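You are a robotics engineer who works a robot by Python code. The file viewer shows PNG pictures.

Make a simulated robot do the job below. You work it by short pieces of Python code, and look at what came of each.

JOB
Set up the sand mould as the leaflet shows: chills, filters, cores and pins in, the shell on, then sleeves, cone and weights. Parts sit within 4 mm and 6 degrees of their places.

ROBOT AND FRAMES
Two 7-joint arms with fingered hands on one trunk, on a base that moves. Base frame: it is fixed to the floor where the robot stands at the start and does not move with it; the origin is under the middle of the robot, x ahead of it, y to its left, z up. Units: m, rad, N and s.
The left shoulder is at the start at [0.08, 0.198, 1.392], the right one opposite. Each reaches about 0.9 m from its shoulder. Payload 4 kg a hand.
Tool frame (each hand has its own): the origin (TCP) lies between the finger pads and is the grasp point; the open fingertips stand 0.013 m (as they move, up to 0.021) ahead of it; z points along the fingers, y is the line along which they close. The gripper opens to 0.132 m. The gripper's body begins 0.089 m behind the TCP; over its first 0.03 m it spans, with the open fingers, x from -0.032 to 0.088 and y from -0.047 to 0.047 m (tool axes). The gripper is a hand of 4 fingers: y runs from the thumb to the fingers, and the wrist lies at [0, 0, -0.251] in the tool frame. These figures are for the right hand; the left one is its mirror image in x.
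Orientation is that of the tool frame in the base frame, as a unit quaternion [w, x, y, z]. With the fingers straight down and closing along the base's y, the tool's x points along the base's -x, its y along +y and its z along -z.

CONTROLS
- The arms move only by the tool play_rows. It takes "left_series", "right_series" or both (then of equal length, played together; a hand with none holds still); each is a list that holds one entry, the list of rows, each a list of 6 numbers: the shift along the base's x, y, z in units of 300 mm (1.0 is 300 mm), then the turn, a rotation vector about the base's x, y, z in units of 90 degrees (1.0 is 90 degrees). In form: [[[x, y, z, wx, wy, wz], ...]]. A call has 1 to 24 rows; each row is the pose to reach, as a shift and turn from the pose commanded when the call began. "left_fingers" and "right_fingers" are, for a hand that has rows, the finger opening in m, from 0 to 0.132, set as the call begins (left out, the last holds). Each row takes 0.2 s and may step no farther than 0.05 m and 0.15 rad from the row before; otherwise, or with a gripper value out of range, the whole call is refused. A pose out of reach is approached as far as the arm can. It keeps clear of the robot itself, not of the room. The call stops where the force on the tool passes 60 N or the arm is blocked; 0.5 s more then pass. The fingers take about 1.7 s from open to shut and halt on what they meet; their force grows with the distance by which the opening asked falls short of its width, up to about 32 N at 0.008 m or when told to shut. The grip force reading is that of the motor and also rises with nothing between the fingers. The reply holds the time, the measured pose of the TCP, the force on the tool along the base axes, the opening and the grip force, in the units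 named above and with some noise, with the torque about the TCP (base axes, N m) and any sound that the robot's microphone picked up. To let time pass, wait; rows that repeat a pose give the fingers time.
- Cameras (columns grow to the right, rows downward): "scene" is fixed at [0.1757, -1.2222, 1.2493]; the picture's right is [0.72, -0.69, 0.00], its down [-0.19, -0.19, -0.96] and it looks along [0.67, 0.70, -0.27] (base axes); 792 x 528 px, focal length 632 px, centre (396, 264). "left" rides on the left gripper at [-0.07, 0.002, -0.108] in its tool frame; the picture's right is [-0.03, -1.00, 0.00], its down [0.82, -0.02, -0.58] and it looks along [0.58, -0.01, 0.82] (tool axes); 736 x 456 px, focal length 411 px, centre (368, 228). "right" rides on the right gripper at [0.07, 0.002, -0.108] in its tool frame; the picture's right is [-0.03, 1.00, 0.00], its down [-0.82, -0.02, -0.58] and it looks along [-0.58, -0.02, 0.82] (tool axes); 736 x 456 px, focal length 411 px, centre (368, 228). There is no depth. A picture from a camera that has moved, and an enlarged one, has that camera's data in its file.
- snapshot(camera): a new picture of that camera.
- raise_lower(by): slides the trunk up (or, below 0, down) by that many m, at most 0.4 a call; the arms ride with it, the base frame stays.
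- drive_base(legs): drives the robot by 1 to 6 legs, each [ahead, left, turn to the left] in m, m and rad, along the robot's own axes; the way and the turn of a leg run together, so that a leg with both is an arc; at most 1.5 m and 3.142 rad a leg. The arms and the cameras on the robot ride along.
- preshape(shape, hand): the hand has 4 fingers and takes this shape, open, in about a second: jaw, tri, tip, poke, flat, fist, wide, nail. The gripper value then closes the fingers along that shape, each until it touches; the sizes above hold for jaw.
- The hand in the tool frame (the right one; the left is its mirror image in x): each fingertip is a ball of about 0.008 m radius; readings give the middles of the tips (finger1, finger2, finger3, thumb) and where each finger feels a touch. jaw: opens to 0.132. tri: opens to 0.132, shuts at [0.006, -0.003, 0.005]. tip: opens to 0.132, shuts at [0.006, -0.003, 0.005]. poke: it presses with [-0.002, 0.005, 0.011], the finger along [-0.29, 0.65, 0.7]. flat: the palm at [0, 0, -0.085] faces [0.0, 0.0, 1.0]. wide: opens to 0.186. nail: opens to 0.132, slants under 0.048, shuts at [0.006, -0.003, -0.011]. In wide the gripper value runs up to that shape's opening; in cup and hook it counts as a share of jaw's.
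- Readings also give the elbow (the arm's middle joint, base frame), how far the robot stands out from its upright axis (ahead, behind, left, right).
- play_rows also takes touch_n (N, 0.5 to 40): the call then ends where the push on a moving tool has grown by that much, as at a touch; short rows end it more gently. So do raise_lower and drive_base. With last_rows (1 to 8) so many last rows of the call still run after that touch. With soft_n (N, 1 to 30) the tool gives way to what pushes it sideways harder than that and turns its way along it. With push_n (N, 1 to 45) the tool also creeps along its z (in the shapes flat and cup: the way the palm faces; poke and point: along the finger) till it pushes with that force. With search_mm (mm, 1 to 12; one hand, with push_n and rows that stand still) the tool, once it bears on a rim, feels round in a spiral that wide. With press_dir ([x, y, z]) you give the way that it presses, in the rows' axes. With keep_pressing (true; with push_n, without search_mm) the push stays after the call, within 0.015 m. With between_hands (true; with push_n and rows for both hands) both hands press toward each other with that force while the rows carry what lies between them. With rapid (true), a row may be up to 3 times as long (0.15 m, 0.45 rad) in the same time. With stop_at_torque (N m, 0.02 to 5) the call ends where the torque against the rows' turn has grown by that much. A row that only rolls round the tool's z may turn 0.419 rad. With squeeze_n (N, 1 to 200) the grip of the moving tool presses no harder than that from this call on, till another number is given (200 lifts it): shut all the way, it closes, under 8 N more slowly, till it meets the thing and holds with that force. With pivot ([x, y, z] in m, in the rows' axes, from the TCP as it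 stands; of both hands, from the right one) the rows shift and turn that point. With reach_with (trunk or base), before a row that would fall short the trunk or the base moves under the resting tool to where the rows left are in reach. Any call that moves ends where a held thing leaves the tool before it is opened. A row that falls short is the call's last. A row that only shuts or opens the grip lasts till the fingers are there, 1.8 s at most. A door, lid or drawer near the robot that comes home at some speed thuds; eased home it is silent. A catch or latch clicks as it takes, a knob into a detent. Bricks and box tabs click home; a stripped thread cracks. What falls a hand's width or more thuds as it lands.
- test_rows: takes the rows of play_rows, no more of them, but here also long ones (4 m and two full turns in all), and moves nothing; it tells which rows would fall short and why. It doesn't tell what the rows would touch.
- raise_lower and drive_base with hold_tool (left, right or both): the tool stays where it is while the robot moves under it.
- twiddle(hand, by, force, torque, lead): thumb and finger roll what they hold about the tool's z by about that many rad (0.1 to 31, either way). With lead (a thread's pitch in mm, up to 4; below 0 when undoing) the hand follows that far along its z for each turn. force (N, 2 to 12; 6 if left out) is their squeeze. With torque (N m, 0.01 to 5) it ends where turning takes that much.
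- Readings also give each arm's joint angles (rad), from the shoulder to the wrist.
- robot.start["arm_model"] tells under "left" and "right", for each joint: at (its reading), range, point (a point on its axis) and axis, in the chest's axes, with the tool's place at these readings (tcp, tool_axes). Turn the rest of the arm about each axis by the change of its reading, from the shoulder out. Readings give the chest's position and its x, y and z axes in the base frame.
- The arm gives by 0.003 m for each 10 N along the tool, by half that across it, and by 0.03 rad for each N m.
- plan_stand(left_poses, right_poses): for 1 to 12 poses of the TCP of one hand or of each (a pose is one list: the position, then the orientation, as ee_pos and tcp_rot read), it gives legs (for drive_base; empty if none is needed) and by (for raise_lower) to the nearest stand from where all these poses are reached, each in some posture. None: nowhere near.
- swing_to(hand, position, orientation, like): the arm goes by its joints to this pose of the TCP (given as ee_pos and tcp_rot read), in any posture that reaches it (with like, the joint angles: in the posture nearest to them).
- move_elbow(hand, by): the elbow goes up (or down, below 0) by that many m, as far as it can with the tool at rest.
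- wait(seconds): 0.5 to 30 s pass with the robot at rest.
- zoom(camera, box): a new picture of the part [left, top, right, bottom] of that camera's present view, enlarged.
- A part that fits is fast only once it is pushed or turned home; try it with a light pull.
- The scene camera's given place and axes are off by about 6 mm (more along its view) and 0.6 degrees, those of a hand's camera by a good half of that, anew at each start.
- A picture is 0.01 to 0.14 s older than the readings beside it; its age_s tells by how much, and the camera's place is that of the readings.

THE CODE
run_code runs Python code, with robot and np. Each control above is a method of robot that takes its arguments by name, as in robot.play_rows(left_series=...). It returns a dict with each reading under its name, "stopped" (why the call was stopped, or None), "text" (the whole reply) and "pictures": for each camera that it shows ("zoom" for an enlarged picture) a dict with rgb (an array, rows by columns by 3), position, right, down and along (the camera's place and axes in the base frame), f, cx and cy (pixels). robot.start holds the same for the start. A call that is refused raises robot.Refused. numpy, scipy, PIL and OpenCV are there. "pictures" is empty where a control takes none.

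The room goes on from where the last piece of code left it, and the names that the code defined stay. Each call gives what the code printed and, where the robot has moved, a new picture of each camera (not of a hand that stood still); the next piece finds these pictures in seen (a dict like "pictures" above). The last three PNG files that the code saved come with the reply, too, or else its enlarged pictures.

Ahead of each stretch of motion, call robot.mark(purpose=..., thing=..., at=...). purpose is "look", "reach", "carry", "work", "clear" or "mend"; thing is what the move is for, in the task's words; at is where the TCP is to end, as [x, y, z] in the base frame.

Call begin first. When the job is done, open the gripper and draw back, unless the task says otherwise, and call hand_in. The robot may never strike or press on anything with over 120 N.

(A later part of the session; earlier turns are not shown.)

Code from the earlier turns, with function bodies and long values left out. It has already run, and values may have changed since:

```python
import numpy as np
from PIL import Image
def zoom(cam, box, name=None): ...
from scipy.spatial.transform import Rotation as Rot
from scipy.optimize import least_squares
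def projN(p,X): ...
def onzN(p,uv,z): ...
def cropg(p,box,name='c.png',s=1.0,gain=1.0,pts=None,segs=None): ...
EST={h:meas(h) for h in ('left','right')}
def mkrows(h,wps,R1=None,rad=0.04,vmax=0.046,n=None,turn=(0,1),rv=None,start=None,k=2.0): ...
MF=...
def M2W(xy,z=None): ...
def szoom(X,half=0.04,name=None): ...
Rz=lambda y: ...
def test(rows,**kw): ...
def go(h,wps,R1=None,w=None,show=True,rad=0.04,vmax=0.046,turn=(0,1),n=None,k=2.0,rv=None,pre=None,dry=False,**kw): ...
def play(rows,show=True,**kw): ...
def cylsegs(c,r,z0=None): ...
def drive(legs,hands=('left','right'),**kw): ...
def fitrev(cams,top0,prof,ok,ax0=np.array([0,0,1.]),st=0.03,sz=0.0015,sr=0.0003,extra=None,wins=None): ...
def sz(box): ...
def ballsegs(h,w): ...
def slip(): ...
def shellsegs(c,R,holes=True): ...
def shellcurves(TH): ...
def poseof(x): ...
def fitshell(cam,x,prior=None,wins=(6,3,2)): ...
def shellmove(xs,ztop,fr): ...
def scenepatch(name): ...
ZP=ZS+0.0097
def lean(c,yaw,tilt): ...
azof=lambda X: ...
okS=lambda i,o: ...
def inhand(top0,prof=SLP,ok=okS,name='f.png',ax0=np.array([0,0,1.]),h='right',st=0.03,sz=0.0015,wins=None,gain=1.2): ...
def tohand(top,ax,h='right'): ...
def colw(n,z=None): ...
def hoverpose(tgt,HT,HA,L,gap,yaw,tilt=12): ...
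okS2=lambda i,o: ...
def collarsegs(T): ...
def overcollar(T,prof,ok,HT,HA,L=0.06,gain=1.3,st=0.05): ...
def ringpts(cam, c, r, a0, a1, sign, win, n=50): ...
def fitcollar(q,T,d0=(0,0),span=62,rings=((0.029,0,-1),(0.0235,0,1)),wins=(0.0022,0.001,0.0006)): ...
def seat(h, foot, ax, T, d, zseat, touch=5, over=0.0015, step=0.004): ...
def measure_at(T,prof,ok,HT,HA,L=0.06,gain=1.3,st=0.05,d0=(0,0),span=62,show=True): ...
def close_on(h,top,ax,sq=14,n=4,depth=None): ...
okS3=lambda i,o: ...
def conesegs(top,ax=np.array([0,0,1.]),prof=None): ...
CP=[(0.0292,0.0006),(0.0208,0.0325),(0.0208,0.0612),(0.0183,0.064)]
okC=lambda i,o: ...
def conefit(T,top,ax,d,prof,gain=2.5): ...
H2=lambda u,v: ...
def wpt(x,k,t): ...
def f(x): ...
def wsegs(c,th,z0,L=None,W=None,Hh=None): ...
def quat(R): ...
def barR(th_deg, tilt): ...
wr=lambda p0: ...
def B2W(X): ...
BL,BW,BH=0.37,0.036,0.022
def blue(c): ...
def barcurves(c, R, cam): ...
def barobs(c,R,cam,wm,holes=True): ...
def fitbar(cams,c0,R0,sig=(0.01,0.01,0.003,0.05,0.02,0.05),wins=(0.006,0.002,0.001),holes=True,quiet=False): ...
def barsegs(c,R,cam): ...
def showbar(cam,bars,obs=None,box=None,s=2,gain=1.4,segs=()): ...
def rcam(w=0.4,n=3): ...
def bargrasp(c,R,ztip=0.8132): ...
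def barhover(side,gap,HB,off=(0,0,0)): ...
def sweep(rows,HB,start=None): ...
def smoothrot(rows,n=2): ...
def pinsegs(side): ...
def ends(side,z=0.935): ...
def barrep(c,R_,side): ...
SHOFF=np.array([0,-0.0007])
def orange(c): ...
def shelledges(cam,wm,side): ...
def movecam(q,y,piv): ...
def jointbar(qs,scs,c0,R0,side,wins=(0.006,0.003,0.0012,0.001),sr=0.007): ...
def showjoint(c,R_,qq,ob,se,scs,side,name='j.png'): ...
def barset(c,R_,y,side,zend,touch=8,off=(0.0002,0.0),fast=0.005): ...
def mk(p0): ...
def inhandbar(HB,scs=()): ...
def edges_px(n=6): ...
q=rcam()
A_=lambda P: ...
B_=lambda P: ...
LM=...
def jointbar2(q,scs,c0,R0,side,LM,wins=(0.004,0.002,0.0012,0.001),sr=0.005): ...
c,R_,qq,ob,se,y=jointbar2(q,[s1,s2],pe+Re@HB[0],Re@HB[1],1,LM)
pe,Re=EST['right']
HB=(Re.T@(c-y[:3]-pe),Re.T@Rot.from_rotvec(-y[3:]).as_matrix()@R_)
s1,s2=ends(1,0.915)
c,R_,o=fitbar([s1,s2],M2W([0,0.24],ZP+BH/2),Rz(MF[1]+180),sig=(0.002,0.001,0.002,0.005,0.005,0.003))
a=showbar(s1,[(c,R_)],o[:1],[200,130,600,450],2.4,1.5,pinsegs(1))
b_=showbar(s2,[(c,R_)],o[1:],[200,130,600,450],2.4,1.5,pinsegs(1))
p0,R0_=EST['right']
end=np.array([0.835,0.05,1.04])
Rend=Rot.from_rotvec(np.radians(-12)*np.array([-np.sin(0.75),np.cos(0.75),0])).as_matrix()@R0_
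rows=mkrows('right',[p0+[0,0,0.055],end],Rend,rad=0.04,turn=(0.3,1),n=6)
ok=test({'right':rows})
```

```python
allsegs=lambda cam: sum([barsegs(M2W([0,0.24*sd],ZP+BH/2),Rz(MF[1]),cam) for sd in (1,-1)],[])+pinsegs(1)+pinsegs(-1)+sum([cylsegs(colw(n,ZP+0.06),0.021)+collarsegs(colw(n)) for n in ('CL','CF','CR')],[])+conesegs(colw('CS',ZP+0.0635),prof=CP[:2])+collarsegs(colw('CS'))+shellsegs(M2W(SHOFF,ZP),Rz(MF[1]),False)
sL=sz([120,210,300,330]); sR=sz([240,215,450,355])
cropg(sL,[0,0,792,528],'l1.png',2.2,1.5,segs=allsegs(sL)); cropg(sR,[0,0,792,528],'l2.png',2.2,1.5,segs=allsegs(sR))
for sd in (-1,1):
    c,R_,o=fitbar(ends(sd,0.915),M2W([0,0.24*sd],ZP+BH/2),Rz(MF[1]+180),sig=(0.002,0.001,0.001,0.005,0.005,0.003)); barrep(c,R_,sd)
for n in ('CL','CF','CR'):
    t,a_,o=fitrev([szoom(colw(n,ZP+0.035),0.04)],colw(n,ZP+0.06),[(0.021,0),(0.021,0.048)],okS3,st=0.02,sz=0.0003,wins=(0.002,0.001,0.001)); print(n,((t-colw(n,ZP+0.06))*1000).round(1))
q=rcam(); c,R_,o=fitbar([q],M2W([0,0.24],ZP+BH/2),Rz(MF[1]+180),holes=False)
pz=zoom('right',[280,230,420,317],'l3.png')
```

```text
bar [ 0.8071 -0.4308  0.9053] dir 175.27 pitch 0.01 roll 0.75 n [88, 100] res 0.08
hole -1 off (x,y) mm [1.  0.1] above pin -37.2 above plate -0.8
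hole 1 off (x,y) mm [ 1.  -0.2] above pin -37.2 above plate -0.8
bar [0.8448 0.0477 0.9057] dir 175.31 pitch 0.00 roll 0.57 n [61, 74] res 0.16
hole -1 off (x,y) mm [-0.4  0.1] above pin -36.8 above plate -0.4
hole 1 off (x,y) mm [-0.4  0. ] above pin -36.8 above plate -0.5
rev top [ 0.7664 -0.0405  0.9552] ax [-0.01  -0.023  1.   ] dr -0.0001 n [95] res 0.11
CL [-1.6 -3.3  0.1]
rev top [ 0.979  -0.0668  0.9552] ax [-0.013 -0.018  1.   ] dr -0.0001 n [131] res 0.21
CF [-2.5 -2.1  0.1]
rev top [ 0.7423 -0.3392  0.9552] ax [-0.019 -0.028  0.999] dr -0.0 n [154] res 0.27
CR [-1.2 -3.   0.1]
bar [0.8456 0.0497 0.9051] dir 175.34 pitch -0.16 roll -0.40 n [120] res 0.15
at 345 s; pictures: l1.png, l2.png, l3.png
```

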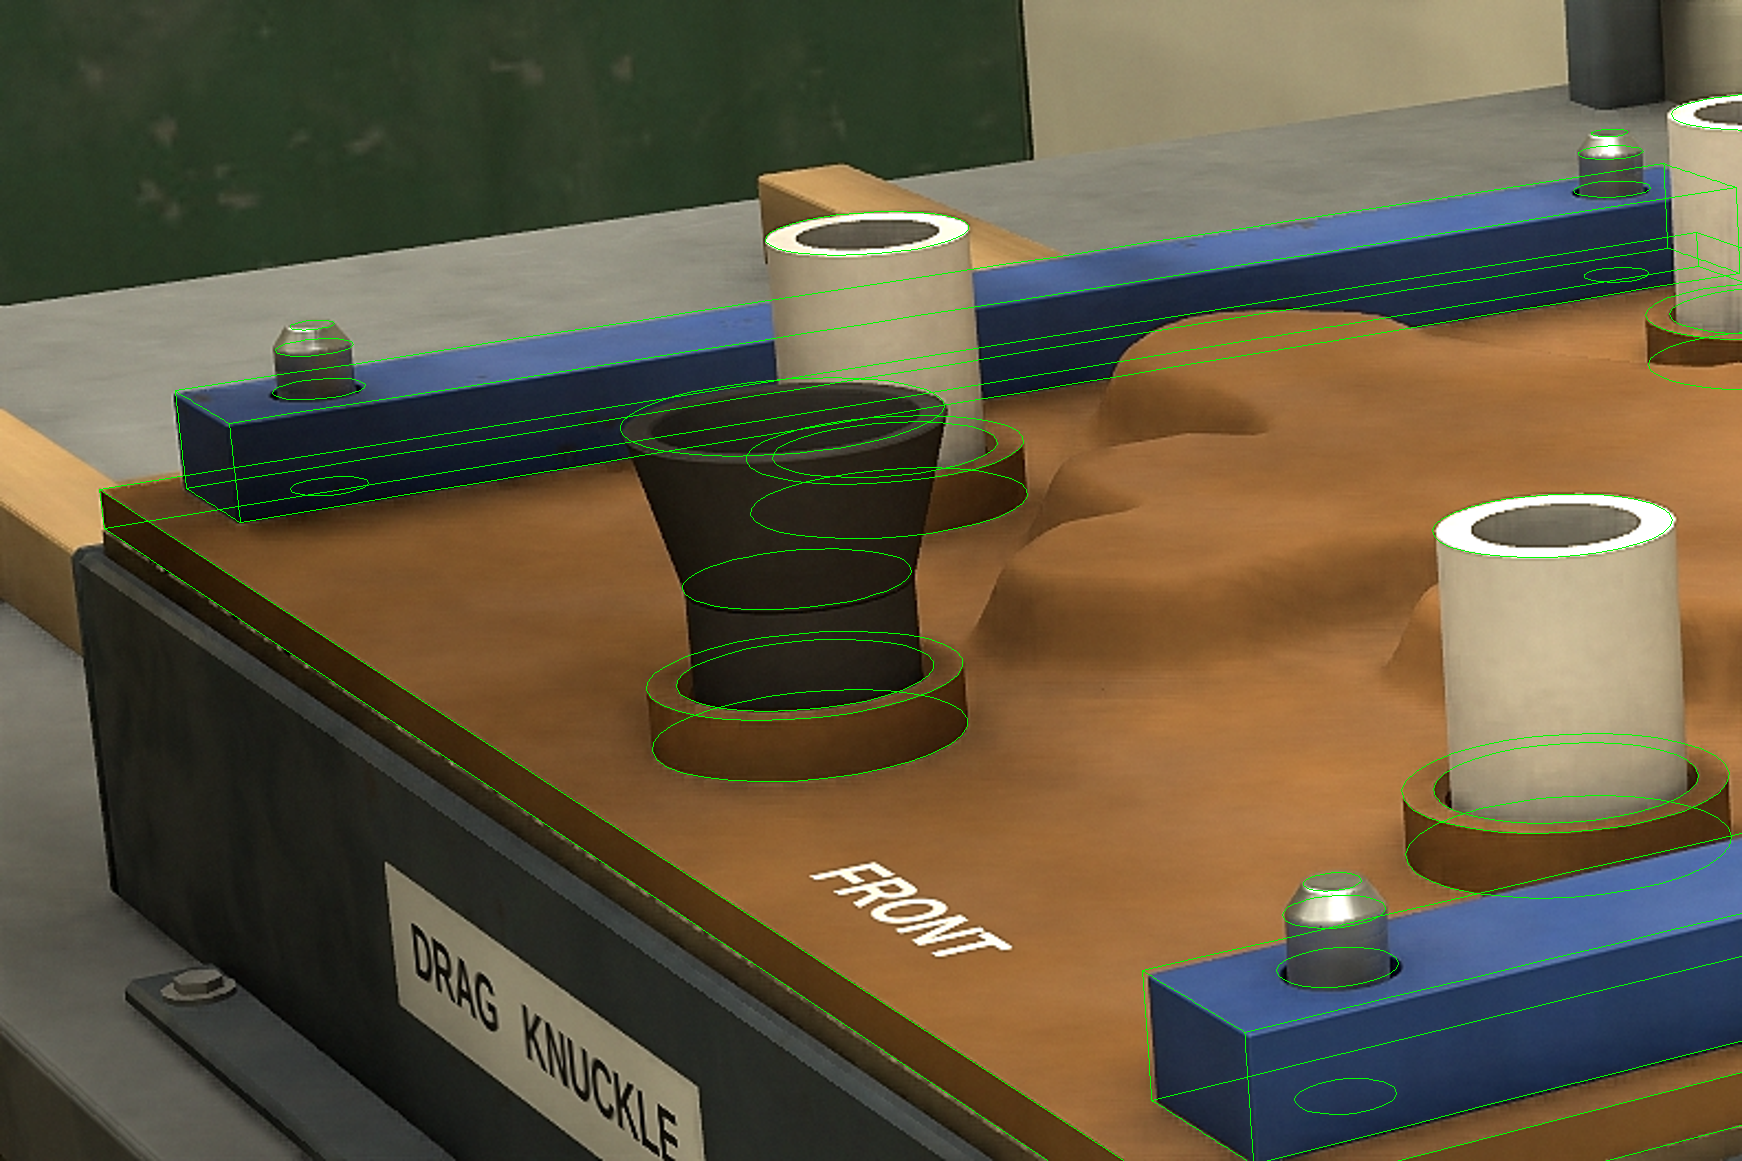

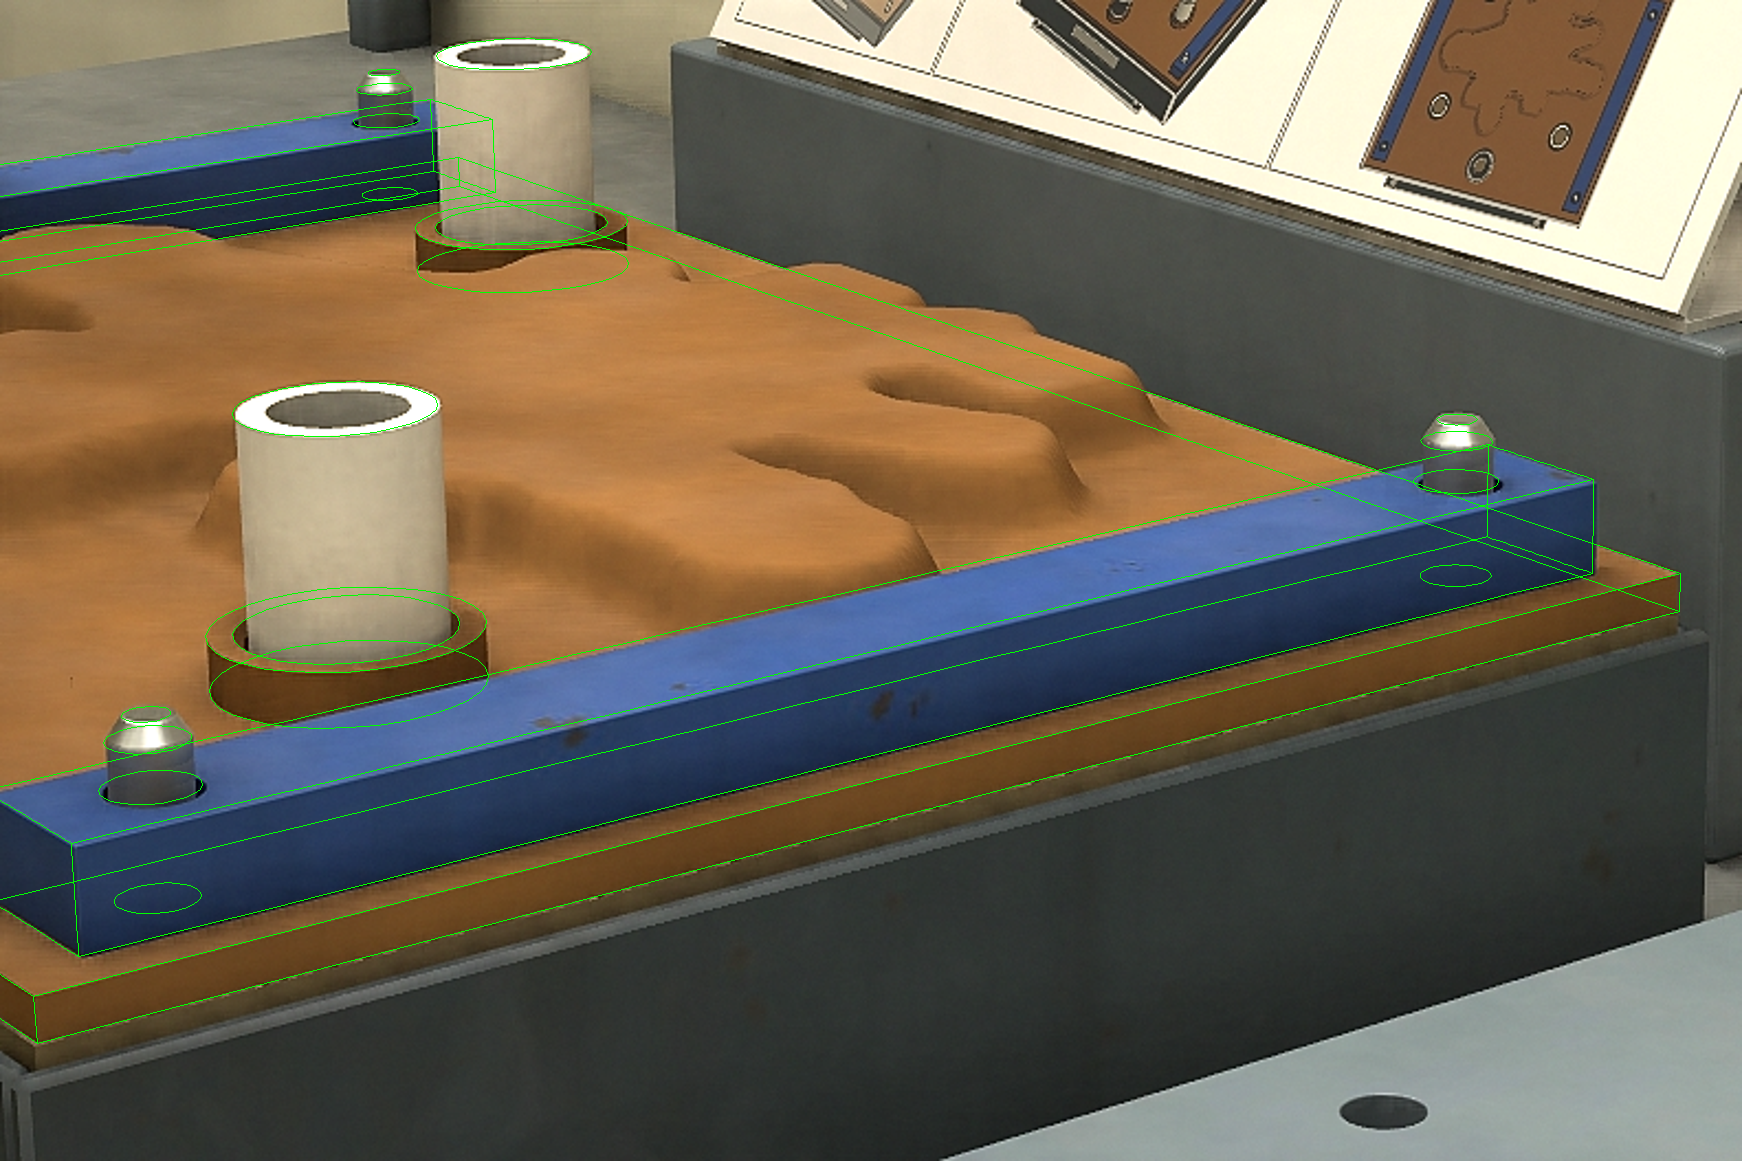

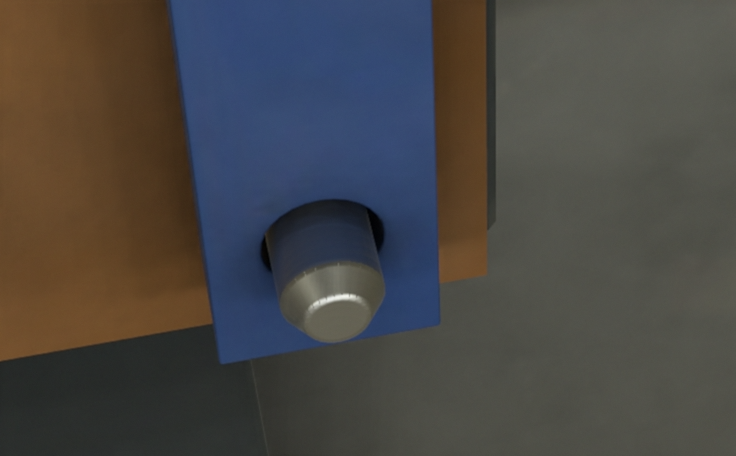

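```python
pe=EST['right'][0]
robot.mark(purpose='clear',thing='sand mould',at=(pe+[-0.32,0,0]).tolist())
r=drive([[-0.32,0.0,0.0]])
p=zoom('scene',[100,170,490,430],'l4.png')
```

```text
t 347.3 stopped: None
left [0.2276 0.6114 1.0695] est [0.2276 0.6114 1.0695] yaw 99.1 zax [ 0.001  0.002 -1.   ] F [0.6, -0.4, 0.2]  T [0.02, 0.02, 0.0] w 0.0783 gf 0.1
right [0.5187 0.0497 1.0384] est [0.5187 0.0497 1.0384] yaw -3.8 zax [ 0.141  0.203 -0.969] F [0.1, -0.4, -0.5]  T [0.01, 0.05, 0.0] w 0.0827 gf 0.0
[0.2161, 0.0232, -0.011] [0.2154, 0.0207, 1.4209]
at 347 s; pictures: scene, right, left, l4.png
```

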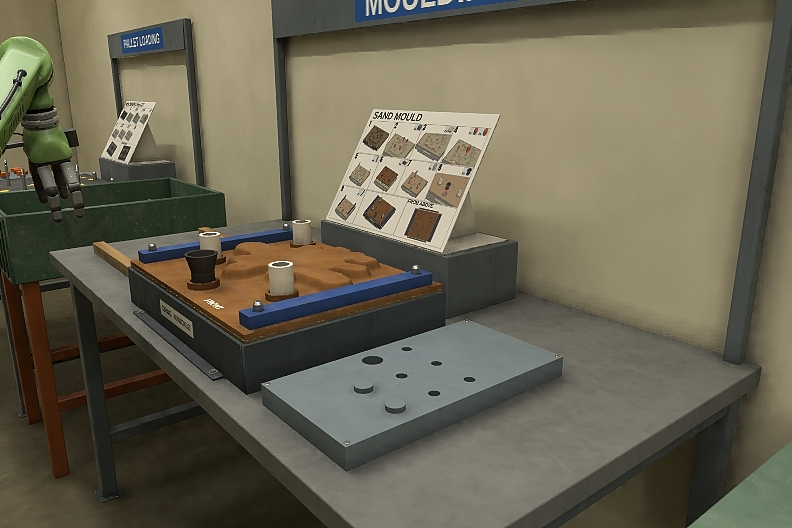

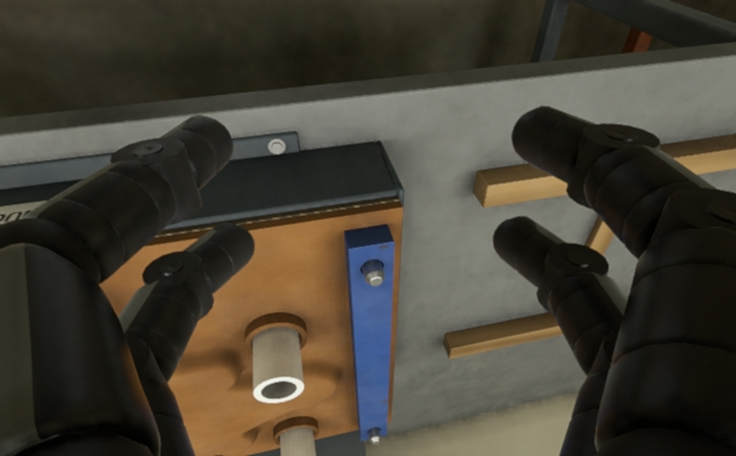

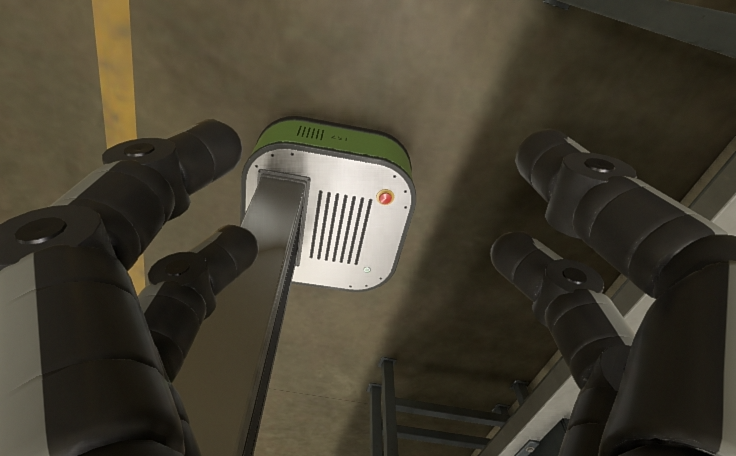

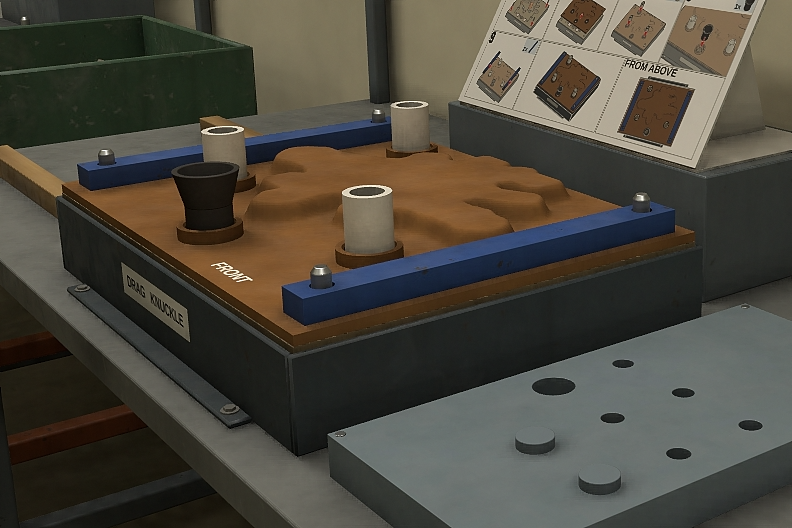

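Request:
hand_in()

```text
Handed in.
```

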